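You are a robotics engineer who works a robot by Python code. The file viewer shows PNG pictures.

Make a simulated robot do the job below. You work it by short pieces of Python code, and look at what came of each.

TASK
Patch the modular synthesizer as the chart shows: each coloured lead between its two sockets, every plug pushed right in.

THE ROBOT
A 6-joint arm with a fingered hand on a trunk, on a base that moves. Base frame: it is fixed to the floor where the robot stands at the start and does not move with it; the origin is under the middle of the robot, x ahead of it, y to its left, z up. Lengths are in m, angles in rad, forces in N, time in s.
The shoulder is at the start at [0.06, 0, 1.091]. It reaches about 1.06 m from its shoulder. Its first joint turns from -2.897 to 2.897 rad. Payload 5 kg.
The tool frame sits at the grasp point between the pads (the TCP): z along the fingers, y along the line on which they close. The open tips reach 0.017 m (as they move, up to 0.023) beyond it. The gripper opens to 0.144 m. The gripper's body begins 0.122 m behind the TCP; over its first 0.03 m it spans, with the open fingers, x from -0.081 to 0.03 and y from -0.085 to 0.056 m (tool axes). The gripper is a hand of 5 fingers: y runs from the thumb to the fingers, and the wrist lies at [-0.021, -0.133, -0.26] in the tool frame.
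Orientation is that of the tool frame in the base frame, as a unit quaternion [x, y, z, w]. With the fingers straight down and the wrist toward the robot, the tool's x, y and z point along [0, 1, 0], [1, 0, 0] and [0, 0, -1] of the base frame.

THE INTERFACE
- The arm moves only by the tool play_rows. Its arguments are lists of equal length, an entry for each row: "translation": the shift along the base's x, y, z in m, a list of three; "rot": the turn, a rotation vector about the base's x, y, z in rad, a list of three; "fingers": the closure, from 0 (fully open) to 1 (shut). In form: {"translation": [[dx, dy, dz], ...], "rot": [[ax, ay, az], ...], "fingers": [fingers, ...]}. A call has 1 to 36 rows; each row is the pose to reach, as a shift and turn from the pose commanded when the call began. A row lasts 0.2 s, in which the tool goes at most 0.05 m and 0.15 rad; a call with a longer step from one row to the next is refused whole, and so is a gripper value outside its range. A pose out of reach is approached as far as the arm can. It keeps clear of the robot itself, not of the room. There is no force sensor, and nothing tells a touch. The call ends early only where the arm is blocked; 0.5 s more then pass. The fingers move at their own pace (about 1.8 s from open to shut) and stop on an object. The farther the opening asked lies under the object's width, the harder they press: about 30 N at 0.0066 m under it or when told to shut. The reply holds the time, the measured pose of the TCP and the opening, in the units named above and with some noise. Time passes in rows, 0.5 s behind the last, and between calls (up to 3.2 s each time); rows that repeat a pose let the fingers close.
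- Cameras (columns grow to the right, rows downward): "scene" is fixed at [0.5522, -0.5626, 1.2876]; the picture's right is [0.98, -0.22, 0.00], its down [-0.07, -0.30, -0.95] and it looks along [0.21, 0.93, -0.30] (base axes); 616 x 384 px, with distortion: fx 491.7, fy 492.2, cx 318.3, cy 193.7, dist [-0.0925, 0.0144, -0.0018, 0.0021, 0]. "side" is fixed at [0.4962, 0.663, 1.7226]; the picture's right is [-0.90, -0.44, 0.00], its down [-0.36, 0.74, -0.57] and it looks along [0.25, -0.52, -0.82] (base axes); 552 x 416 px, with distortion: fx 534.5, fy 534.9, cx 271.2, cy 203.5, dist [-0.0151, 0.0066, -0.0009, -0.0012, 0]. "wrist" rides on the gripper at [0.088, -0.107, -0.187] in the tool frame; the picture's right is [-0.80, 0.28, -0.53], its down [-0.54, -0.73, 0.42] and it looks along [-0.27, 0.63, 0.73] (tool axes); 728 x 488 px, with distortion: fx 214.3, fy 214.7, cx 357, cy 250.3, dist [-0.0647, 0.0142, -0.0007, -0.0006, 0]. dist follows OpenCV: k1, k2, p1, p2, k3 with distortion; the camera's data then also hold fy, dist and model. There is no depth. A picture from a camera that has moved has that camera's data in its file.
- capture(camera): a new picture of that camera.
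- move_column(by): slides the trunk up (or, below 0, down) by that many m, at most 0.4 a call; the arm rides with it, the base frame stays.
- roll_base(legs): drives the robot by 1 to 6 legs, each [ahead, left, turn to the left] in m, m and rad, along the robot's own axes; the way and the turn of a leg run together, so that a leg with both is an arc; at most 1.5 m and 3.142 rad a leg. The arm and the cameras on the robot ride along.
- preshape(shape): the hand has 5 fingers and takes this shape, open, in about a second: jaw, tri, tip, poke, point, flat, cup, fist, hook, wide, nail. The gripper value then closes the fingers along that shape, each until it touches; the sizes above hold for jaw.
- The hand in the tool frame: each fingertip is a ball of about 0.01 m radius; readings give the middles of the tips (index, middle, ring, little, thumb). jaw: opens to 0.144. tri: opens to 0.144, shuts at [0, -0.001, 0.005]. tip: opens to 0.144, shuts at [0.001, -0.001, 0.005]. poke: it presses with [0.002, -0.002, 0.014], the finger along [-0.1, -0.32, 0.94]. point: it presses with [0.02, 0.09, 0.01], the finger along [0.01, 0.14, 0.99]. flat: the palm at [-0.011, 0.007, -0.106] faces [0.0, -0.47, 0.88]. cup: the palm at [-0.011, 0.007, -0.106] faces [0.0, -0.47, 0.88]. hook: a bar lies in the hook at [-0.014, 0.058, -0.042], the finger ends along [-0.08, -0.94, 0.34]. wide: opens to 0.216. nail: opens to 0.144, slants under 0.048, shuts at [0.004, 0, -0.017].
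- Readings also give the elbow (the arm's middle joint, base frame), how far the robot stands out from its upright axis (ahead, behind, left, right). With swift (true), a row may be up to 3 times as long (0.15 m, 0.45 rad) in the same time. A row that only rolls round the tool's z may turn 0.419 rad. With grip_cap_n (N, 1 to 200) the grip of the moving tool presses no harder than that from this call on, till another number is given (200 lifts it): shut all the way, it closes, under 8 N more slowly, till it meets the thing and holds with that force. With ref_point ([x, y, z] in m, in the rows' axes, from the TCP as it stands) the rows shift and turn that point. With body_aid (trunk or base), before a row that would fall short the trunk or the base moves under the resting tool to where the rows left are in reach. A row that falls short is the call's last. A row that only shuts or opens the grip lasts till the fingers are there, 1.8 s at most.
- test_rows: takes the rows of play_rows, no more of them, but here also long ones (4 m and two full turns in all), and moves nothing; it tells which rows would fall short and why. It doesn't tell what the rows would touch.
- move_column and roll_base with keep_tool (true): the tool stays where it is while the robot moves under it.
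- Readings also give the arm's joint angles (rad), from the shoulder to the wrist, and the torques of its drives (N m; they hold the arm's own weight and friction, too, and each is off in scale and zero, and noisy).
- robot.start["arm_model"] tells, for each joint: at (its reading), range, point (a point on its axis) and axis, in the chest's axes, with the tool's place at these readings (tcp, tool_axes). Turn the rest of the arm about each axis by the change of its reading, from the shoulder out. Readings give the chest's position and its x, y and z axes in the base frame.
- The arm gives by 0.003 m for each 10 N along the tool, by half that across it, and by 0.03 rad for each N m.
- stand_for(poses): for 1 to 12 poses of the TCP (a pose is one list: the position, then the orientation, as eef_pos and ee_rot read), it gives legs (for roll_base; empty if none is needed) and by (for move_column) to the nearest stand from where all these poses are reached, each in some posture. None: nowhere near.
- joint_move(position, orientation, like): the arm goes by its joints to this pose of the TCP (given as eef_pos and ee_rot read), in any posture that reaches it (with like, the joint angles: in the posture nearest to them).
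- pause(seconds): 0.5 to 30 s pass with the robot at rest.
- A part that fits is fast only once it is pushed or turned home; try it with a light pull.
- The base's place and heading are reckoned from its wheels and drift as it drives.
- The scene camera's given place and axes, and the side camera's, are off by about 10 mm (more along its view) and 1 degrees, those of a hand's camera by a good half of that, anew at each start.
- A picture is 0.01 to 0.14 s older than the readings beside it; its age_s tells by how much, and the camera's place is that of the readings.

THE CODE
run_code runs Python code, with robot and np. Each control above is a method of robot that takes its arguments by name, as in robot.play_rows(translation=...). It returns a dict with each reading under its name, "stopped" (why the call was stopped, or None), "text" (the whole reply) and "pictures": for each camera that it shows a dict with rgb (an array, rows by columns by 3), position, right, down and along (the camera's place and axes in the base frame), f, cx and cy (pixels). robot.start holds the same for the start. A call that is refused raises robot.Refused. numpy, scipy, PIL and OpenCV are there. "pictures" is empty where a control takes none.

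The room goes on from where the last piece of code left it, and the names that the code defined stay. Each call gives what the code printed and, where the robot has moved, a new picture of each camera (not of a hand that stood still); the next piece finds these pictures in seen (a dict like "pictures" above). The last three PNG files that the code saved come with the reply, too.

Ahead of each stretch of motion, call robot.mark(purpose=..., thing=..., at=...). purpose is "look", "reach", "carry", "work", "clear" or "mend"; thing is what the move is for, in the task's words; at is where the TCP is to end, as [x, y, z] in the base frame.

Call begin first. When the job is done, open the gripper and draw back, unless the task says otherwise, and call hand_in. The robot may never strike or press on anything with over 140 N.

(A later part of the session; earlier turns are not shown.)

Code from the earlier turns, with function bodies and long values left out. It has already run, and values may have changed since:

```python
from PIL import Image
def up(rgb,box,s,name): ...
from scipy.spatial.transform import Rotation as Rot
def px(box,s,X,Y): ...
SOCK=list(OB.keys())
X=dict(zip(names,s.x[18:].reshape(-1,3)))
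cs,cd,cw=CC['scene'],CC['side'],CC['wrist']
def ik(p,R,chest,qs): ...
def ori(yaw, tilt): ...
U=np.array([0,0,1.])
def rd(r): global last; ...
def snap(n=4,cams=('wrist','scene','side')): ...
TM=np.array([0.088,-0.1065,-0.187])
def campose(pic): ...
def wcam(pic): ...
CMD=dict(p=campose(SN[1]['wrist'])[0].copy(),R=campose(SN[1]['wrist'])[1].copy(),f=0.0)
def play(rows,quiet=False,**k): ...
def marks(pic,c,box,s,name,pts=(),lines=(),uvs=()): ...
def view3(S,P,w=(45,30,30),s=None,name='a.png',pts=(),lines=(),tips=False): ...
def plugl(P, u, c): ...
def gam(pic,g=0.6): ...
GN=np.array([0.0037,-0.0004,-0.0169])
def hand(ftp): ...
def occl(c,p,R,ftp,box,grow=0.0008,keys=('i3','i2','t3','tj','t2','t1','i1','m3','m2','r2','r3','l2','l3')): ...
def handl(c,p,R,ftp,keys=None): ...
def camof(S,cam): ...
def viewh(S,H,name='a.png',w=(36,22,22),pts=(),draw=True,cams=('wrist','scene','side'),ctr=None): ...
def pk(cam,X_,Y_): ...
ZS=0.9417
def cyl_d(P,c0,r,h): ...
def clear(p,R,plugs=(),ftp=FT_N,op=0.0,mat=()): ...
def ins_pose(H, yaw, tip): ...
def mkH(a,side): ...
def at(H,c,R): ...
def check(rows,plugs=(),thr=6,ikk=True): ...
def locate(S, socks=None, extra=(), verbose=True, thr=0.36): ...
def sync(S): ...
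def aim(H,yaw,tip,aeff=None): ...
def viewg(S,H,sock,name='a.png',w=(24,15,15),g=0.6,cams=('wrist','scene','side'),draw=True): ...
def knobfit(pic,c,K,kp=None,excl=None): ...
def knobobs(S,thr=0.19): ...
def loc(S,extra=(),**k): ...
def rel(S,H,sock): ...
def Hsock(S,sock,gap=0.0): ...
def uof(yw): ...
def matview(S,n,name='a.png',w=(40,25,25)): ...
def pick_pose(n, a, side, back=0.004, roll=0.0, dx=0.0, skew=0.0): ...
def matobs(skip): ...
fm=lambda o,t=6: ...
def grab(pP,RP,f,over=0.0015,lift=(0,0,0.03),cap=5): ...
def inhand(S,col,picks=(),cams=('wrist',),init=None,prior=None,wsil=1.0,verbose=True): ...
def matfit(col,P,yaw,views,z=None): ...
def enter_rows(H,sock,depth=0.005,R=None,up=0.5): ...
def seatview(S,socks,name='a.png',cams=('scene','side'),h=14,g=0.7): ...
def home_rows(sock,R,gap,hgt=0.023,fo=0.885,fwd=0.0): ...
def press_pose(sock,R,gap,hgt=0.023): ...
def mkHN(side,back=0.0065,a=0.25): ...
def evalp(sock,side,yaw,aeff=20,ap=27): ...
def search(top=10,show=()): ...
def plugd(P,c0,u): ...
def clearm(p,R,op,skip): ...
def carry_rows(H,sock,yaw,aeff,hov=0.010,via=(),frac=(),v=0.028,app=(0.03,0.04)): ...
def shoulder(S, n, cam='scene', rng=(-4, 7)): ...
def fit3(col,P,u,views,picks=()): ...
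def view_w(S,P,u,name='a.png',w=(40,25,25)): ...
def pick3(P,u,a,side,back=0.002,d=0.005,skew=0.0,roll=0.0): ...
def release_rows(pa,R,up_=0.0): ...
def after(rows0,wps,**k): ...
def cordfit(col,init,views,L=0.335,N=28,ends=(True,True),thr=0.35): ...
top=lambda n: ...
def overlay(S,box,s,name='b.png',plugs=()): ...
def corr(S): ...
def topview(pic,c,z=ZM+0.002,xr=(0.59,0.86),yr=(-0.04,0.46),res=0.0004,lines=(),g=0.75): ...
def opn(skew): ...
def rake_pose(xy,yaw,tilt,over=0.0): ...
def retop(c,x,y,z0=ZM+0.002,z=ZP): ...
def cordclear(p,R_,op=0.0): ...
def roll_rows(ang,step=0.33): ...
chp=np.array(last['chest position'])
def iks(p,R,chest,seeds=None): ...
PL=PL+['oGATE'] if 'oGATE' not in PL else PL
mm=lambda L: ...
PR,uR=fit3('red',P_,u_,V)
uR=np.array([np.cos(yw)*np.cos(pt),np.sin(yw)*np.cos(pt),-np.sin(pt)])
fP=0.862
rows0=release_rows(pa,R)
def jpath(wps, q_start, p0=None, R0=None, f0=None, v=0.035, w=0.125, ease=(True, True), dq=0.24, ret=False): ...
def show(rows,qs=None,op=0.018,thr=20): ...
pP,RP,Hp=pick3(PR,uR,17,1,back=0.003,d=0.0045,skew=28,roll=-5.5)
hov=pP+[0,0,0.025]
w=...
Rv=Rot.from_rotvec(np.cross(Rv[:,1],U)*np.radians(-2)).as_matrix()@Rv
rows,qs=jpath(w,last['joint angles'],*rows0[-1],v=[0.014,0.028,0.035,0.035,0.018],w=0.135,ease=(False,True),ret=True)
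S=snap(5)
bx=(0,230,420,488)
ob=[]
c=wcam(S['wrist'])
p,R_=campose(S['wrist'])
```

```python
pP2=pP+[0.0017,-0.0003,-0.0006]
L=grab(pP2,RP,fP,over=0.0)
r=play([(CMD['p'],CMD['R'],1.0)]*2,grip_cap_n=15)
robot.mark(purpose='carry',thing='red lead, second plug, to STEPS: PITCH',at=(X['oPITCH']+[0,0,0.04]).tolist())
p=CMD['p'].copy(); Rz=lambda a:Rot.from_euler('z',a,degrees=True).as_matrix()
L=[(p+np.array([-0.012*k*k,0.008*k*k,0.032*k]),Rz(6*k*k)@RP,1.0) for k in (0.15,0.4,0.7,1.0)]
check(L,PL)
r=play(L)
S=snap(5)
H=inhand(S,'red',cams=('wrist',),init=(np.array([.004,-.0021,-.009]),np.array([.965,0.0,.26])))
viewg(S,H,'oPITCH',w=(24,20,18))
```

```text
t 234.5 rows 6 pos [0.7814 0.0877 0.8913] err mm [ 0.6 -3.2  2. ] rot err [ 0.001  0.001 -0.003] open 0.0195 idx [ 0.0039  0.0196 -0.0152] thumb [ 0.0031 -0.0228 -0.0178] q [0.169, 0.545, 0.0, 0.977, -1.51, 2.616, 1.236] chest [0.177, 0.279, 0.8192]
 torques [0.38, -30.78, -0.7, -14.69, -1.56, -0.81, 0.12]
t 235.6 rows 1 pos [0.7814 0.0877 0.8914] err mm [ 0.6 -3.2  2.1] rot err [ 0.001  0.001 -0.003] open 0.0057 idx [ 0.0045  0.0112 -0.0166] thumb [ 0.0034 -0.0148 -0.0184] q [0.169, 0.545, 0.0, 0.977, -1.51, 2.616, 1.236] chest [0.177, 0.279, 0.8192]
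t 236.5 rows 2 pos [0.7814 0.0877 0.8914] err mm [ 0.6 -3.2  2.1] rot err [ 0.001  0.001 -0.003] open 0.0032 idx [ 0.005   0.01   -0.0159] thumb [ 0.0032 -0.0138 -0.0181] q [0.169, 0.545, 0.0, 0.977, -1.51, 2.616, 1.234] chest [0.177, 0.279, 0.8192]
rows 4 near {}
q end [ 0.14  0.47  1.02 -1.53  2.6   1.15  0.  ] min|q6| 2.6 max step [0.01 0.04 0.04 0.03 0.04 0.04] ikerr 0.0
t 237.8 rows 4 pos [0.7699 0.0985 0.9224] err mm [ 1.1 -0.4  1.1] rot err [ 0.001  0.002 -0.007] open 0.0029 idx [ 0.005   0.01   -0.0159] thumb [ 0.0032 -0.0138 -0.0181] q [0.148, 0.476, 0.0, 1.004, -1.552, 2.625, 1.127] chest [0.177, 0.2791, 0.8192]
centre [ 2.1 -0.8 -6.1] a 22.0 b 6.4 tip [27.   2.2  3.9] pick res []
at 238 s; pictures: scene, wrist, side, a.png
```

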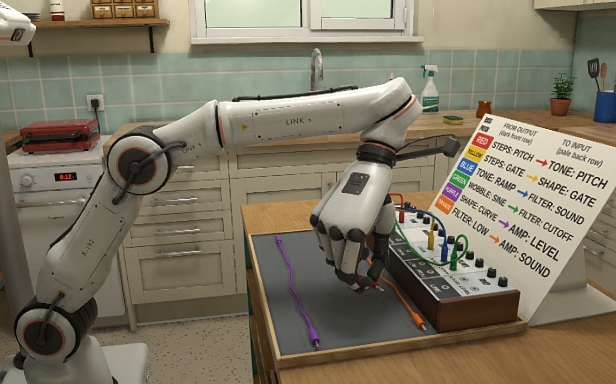

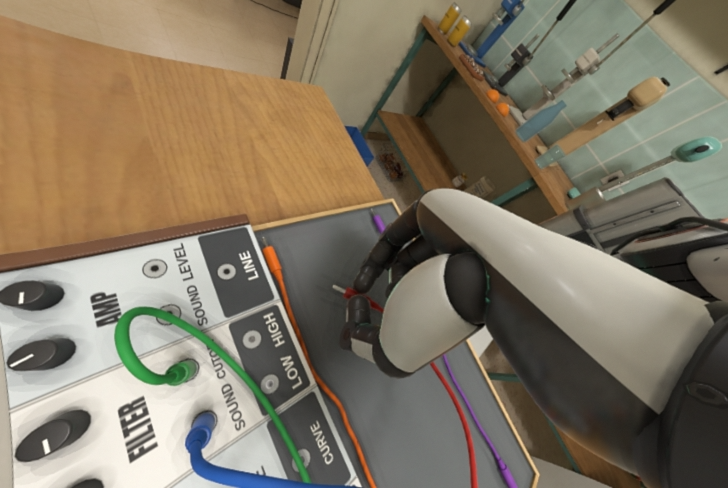

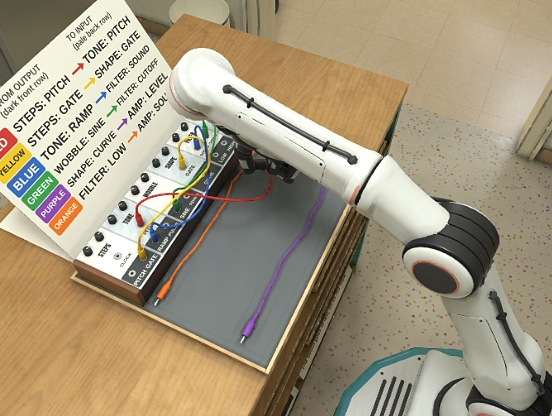

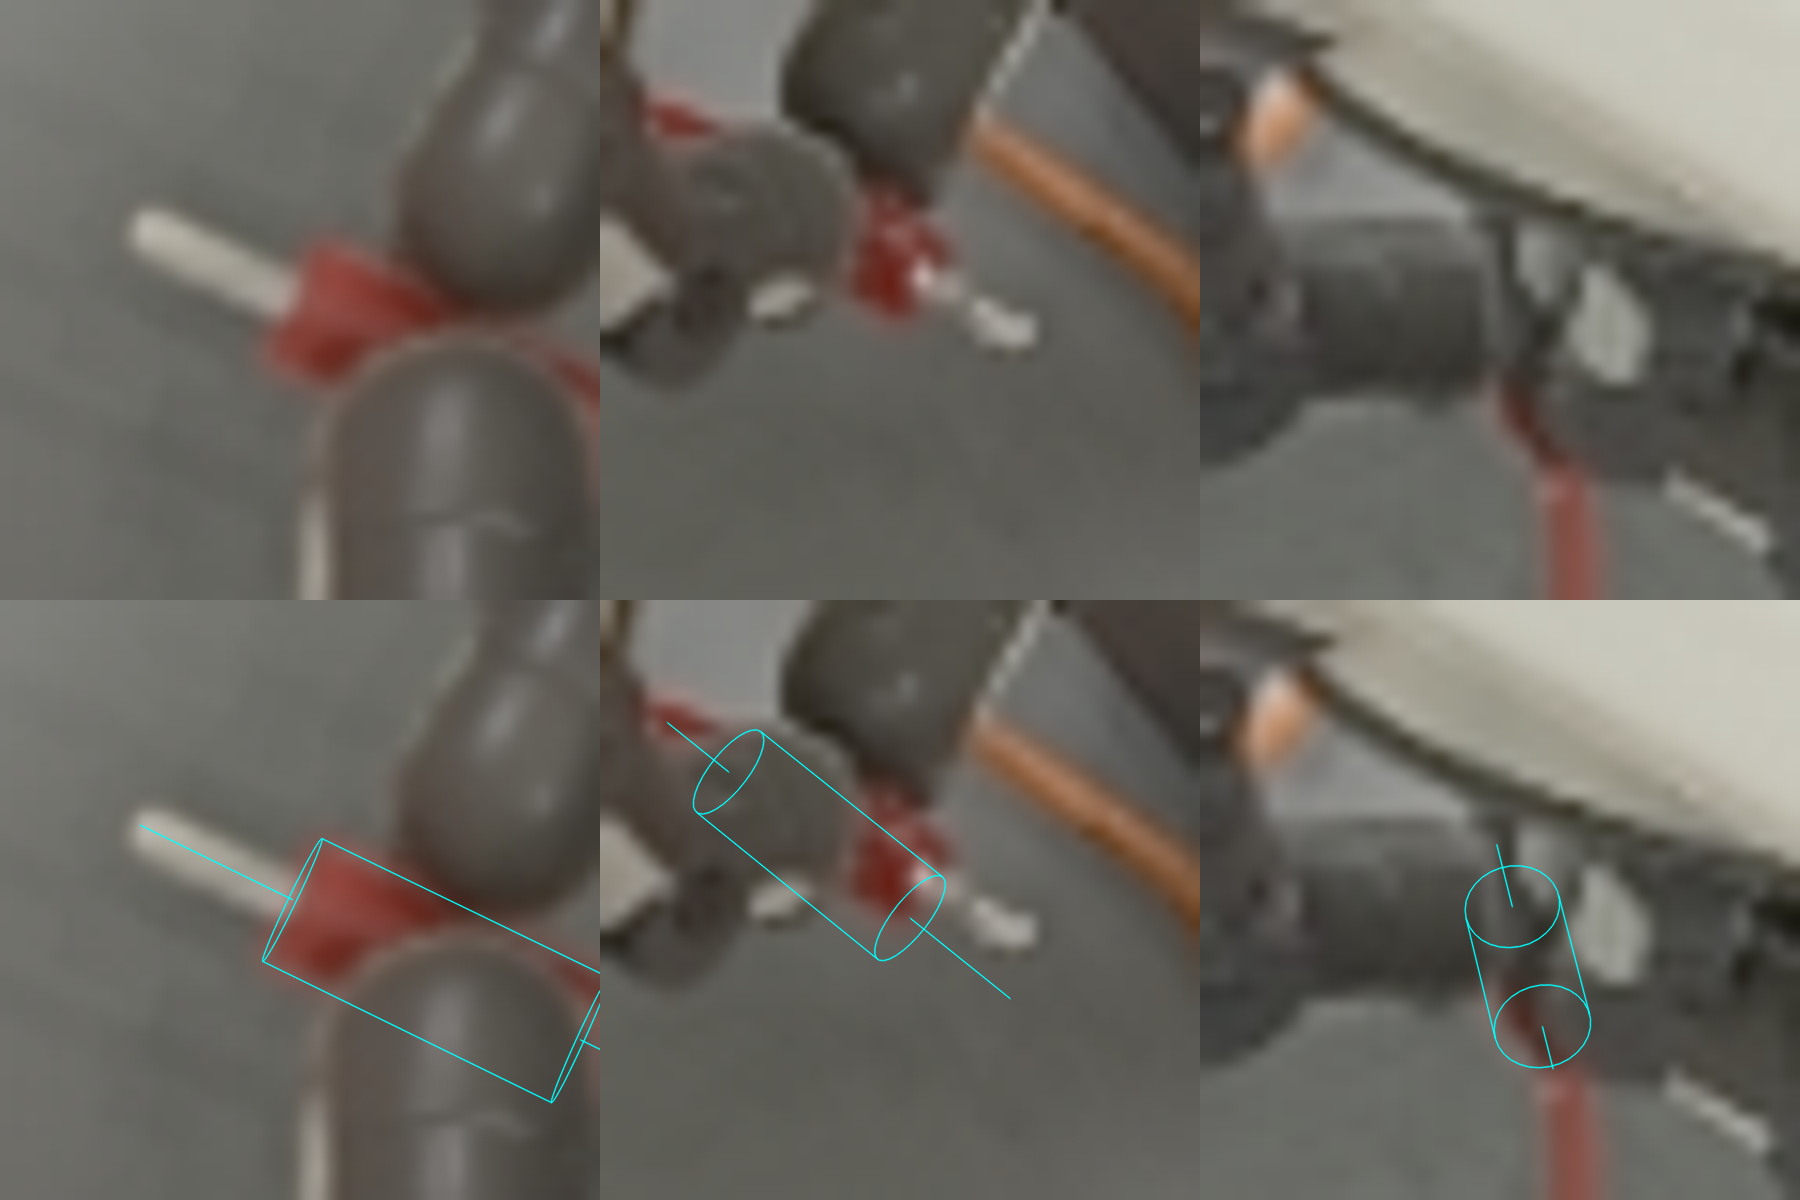

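```python
picks=[('wrist',.027,pk('wrist',136,225),0.25),('wrist',.013,pk('wrist',290,302),0.35),('scene',.027,pk('scene',1030,336),0.8),('scene',.013,pk('scene',922,276),0.8)]
H=inhand(S,'red',cams=('wrist',),init=(np.array([.004,-.0021,-.009]),np.array([.965,0.0,.26])),picks=picks,wsil=0.3,prior=np.array([.003,.001,.0012,.15,.1]))
s='oPITCH'
for yaw in (-20,-10,0,10,20,30):
    pF,RF=aim(H,yaw,X[s]+[0,0,0.009],20); pS=pF-[0,0,0.025]
    print(yaw,pF.round(4),fm(clear(pS,RF,PL),14),ik(pF,RF,chp,[-0.56,0.29,0,1.55,-1.84,1.46,0.04])[0].round(2),fm(cordclear(pS,RF),30),(pS+RF@TM).round(3))
up(gam(S['scene'],0.8),(300,130,560,330),5,'b.png'); up(gam(S['side'],0.8),(90,80,360,320),4,'c.png')
```

```text
centre [ 2.9 -2.2 -8.7] a 15.4 b 2.6 tip [28.9 -1.  -1.6] pick res [[-0.0, 0.0], [0.3, -0.1], [0.6, 0.5], [0.6, 0.1]]
-20 [0.8681 0.3906 0.9772] {'case': (0.6, 'i2'), 'knob': (10.0, 'i1')} [-0.57  0.88  0.    0.59 -2.14  2.33 -0.7 ] {} [0.838 0.621 0.938]
-10 [0.8701 0.3904 0.9772] {'case': (0.6, 'i2')} [-0.59  0.66  0.    0.96 -1.93  2.02 -0.42] {} [0.8   0.612 0.938]
0 [0.8721 0.3907 0.9772] {'case': (0.6, 'i2')} [-0.6   0.5   0.    1.21 -1.82  1.77 -0.25] {} [0.765 0.596 0.938]
10 [0.8741 0.3912 0.9772] {'case': (0.6, 'i2')} [-0.6   0.36  0.    1.42 -1.76  1.53 -0.14] {} [0.733 0.575 0.938]
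20 [0.8759 0.3921 0.9772] {'case': (0.6, 'i2')} [-0.59  0.23  0.    1.59 -1.71  1.29 -0.05] {} [0.705 0.549 0.938]
30 [0.8775 0.3933 0.9772] {'case': (0.7, 'i2')} [-0.55  0.12  0.    1.73 -1.68  1.04  0.01] {'yellow': (28.3, 't3')} [0.682 0.518 0.938]
at 238 s; pictures: b.png, c.png
```

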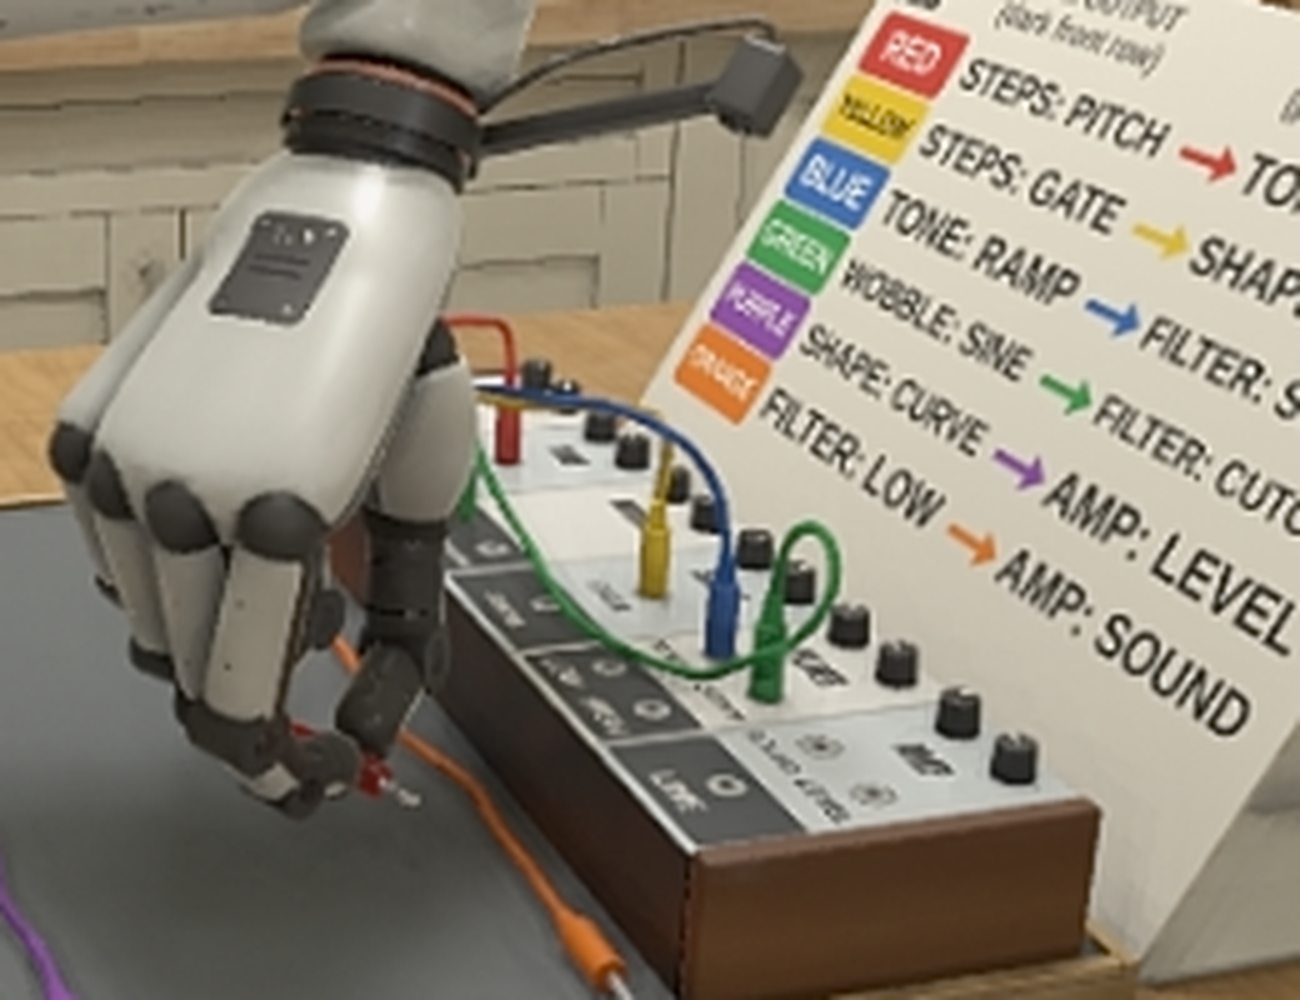

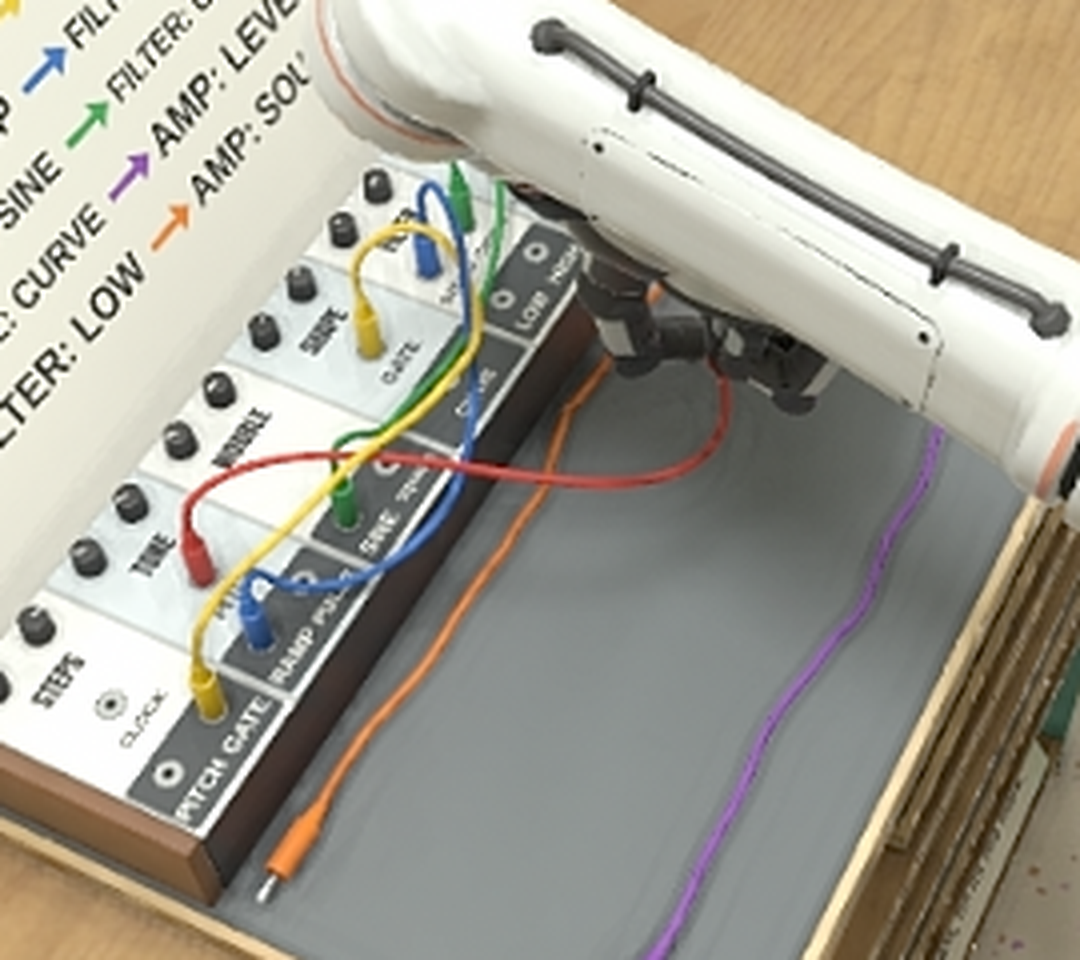

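```python
Hb=(H[0],np.array([H[1][0],0.0,H[1][2]])/np.hypot(H[1][0],H[1][2]))
_,RF=aim(Hb,10,X[s]+[0,0,0.009],20); pF=X[s]+[0,0,0.009]-RF@(H[0]+H[1]*.027)
print(fm(clear(pF-[0,0,0.025],RF,PL),14))
w=[((0.755,0.18,0.995),ori(-98,0),1.0),((0.765,0.31,1.04),ori(-35,-22),1.0),(pF+[-0.04,0.0,0.042],ori(3,-62),1.0),(pF+[-0.004,0.001,0.015],RF,1.0),(pF,RF,1.0)]
rows,qs=jpath(w[:2],last['joint angles'],v=0.03,w=0.125,ret=True)
show(rows,qs)
r=play(rows)
S=snap()
up(gam(S['scene'],0.8),(280,110,560,330),5,'a.png'); up(gam(S['side'],0.8),(90,80,360,320),4,'b.png'); up(gam(S['wrist'],0.8),(150,100,600,488),3,'c.png')
```

```text
{'case': (2.3, 'i2')}
0 [0.768 0.103 0.926] 1.0 [ 0.13  0.45  1.03 -1.53  2.58  1.14] 0 {} {}
1 [0.765 0.112 0.938] 1.0 [ 0.1   0.41  1.06 -1.52  2.54  1.1 ] 0 {} {}
2 [0.761 0.124 0.952] 1.0 [ 0.07  0.36  1.1  -1.52  2.49  1.06] 0 {} {}
3 [0.757 0.137 0.965] 1.0 [ 0.04  0.32  1.14 -1.51  2.44  1.01] 0 {} {}
4 [0.754 0.149 0.976] 1.0 [ 0.    0.28  1.16 -1.5   2.39  0.95] 0 {} {}
5 [0.753 0.162 0.986] 1.0 [-0.03  0.25  1.19 -1.5   2.34  0.9 ] 0 {} {}
6 [0.754 0.176 0.993] 1.0 [-0.06  0.23  1.2  -1.49  2.3   0.83] 0 {} {}
7 [0.758 0.19  0.999] 1.0 [-0.09  0.22  1.2  -1.48  2.26  0.77] 0 {} {}
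8 [0.761 0.204 1.004] 1.0 [-0.13  0.21  1.2  -1.47  2.23  0.7 ] 0 {} {}
9 [0.763 0.218 1.009] 1.0 [-0.16  0.21  1.2  -1.46  2.19  0.63] 0 {} {}
10 [0.765 0.232 1.013] 1.0 [-0.19  0.2   1.19 -1.45  2.16  0.56] 0 {} {}
11 [0.766 0.246 1.018] 1.0 [-0.22  0.2   1.19 -1.45  2.13  0.48] 0 {} {}
12 [0.767 0.259 1.022] 1.0 [-0.24  0.19  1.19 -1.44  2.1   0.4 ] 0 {} {}
13 [0.767 0.272 1.026] 1.0 [-0.27  0.19  1.19 -1.43  2.07  0.32] 0 {} {}
14 [0.767 0.285 1.031] 1.0 [-0.3   0.19  1.18 -1.42  2.05  0.24] 0 {} {}
15 [0.766 0.297 1.035] 1.0 [-0.33  0.18  1.17 -1.41  2.03  0.15] 0 {} {}
16 [0.765 0.306 1.039] 1.0 [-0.35  0.18  1.17 -1.4   2.02  0.08] 0 {} {}
17 [0.765 0.31  1.04 ] 1.0 [-0.35  0.18  1.16 -1.4   2.01  0.06] 0 {} {}
t 242.6 rows 18 pos [0.7642 0.3084 1.0402] err mm [-0.8 -1.6  0.2] rot err [-0.002  0.002 -0.007] open 0.0029 idx [ 0.005   0.01   -0.0159] thumb [ 0.0032 -0.0138 -0.0181] q [-0.346, 0.185, 0.0, 1.161, -1.403, 2.019, 0.051] chest [0.1767, 0.2796, 0.8193]
at 243 s; pictures: scene, wrist, side, a.png, b.png, c.png
```

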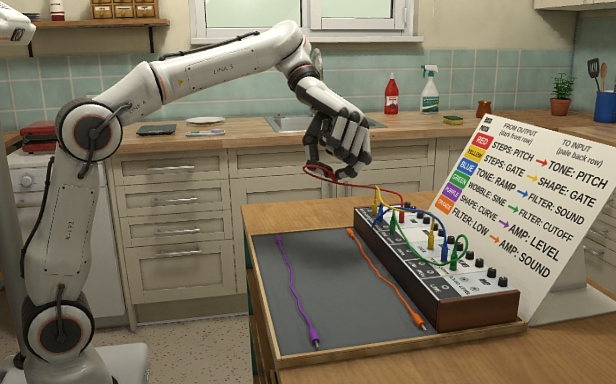

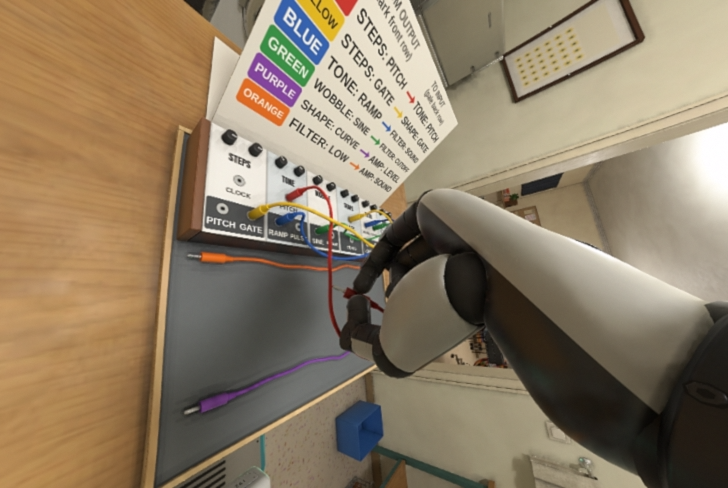

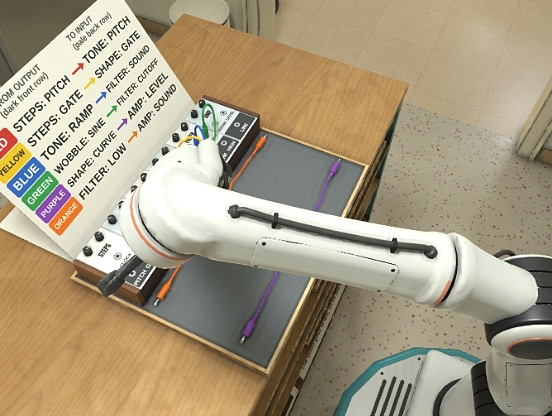

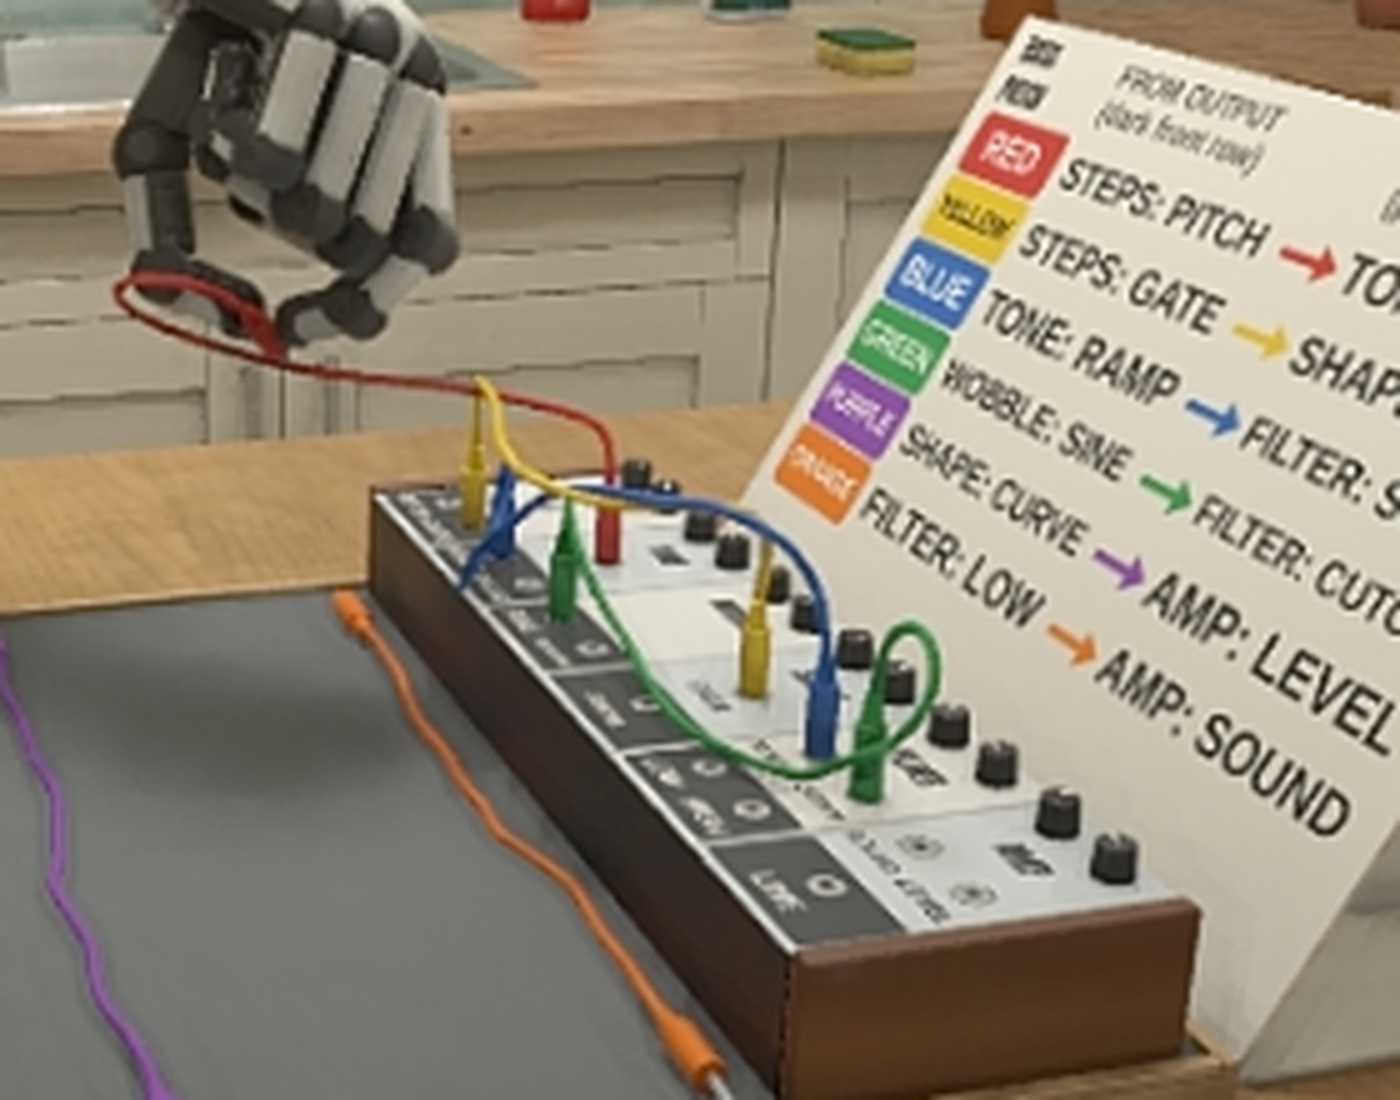

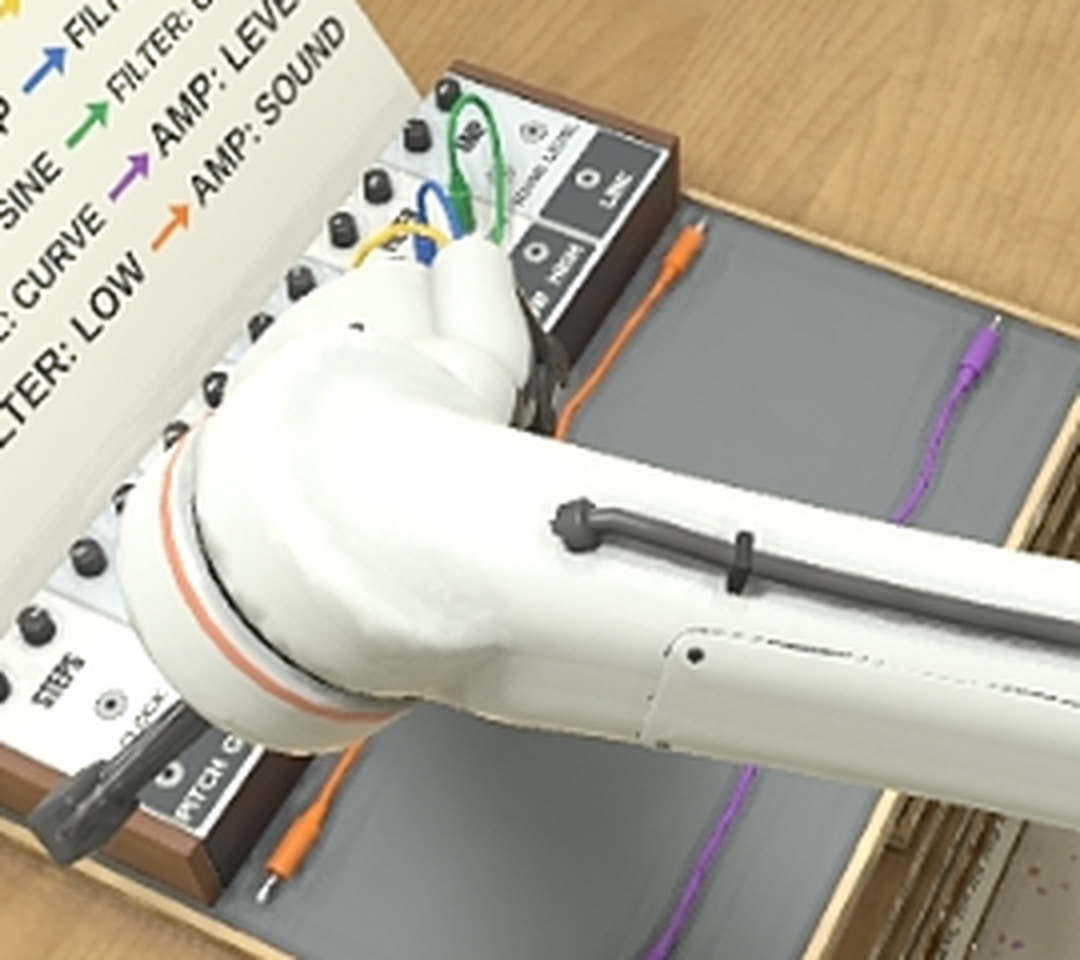

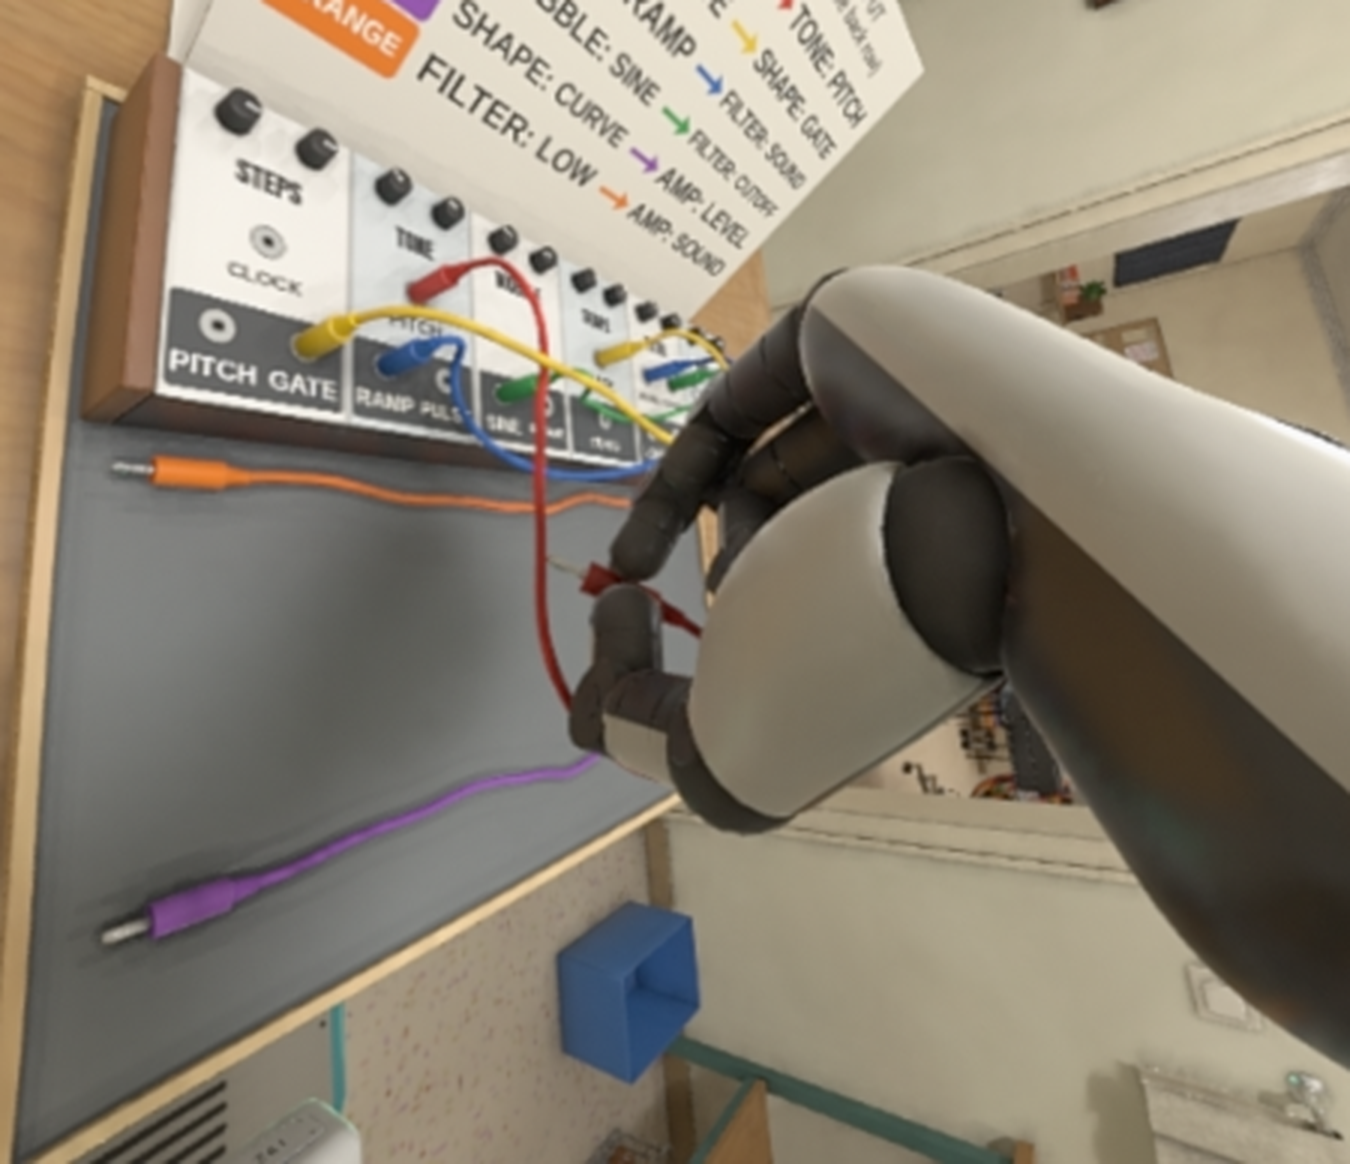

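```python
locate(S,socks=[n for n in SOCK if n not in PL],extra=knobobs(S,0.3))
p,R=campose(S['wrist']); Pc,uc=p+R@H[0],R@H[1]; tail=Pc-uc*0.022
cw=wcam(S['wrist'])
init=[top('iPITCH')]+list(mm([[905,312,62],[880,305,74],[850,303,78],[810,310,80],[775,318,82],[740,315,92],[718,295,105],[720,272,118],[738,275,122]]))+[tail]
CR=cordfit('red',init,[(S['scene'],cs),(S['wrist'],cw)],L=0.325,ends=(True,False))
print(((CR-[0,0,ZS])*1e3).round(0).tolist()); print('plug',((Pc-[0,0,ZS])*1e3).round(0),'tip',((Pc+uc*.027-[0,0,ZS])*1e3).round(0),'tail',((tail-[0,0,ZS])*1e3).round(0))
print('tool frame',(((CR-p)@R)*1e3).round(0)[10:].tolist())
a=marks(dict(rgb=gam(S['scene'],0.7)),cs,(295,130,415,230),8,None,lines=[CR]+plugl(Pc,uc,cs)); b=marks(dict(rgb=gam(S['wrist'],0.7)),cw,(280,175,420,375),4,None,lines=[CR]+plugl(Pc,uc,cw))
Image.fromarray(np.concatenate([a,b],1)).save('a.png')
a=marks(dict(rgb=gam(S['scene'],0.7)),cs,(300,150,360,200),16,None); b=marks(dict(rgb=gam(S['wrist'],0.6)),cw,(310,265,370,315),16,None)
Image.fromarray(np.concatenate([a,b],1)).save('b.png')
```

```text
locate [ 0.6 -0.8  0.5 -1.5 -2.6  3.7] {'oPITCH': [0.1, 0.1], 'k0': [-0.1, 0.0], 'k1': [-0.0, -0.1], 'k2': [-0.0, -0.1], 'k3': [0.0, -0.0], 'k4': [0.1, -0.1], 'k5': [-0.1, -0.1], 'k6': [0.0, -0.0], 'k7': [0.1, 0.0], 'k8': [-0.1, 0.0]}
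red len 0.254
[[910.0, 316.0, 35.0], [910.0, 315.0, 45.0], [907.0, 313.0, 54.0], [900.0, 310.0, 60.0], [892.0, 309.0, 66.0], [884.0, 308.0, 69.0], [874.0, 308.0, 72.0], [865.0, 309.0, 75.0], [856.0, 312.0, 77.0], [847.0, 314.0, 78.0], [838.0, 317.0, 79.0], [828.0, 320.0, 81.0], [819.0, 322.0, 82.0], [810.0, 324.0, 82.0], [801.0, 326.0, 84.0], [792.0, 330.0, 86.0], [784.0, 334.0, 89.0], [777.0, 338.0, 93.0], [770.0, 338.0, 99.0], [767.0, 331.0, 103.0], [768.0, 322.0, 103.0], [769.0, 313.0, 101.0], [769.0, 304.0, 99.0], [766.0, 295.0, 100.0], [761.0, 289.0, 104.0], [755.0, 287.0, 110.0], [753.0, 292.0, 117.0], [754.0, 300.0, 120.0]]
plug [765. 314. 107.] tip [778. 331.  90.] tail [754. 300. 120.]
tool frame [[55.0, 55.0, -0.0], [51.0, 46.0, -0.0], [48.0, 37.0, 0.0], [44.0, 29.0, 1.0], [40.0, 20.0, 1.0], [37.0, 11.0, -0.0], [35.0, 2.0, -3.0], [33.0, -7.0, -7.0], [27.0, -11.0, -10.0], [19.0, -10.0, -11.0], [12.0, -5.0, -9.0], [7.0, 2.0, -4.0], [1.0, 7.0, 1.0], [-8.0, 10.0, 3.0], [-17.0, 9.0, 3.0], [-24.0, 6.0, -2.0], [-24.0, 1.0, -9.0], [-18.0, -3.0, -15.0]]
at 243 s; pictures: a.png, b.png
```

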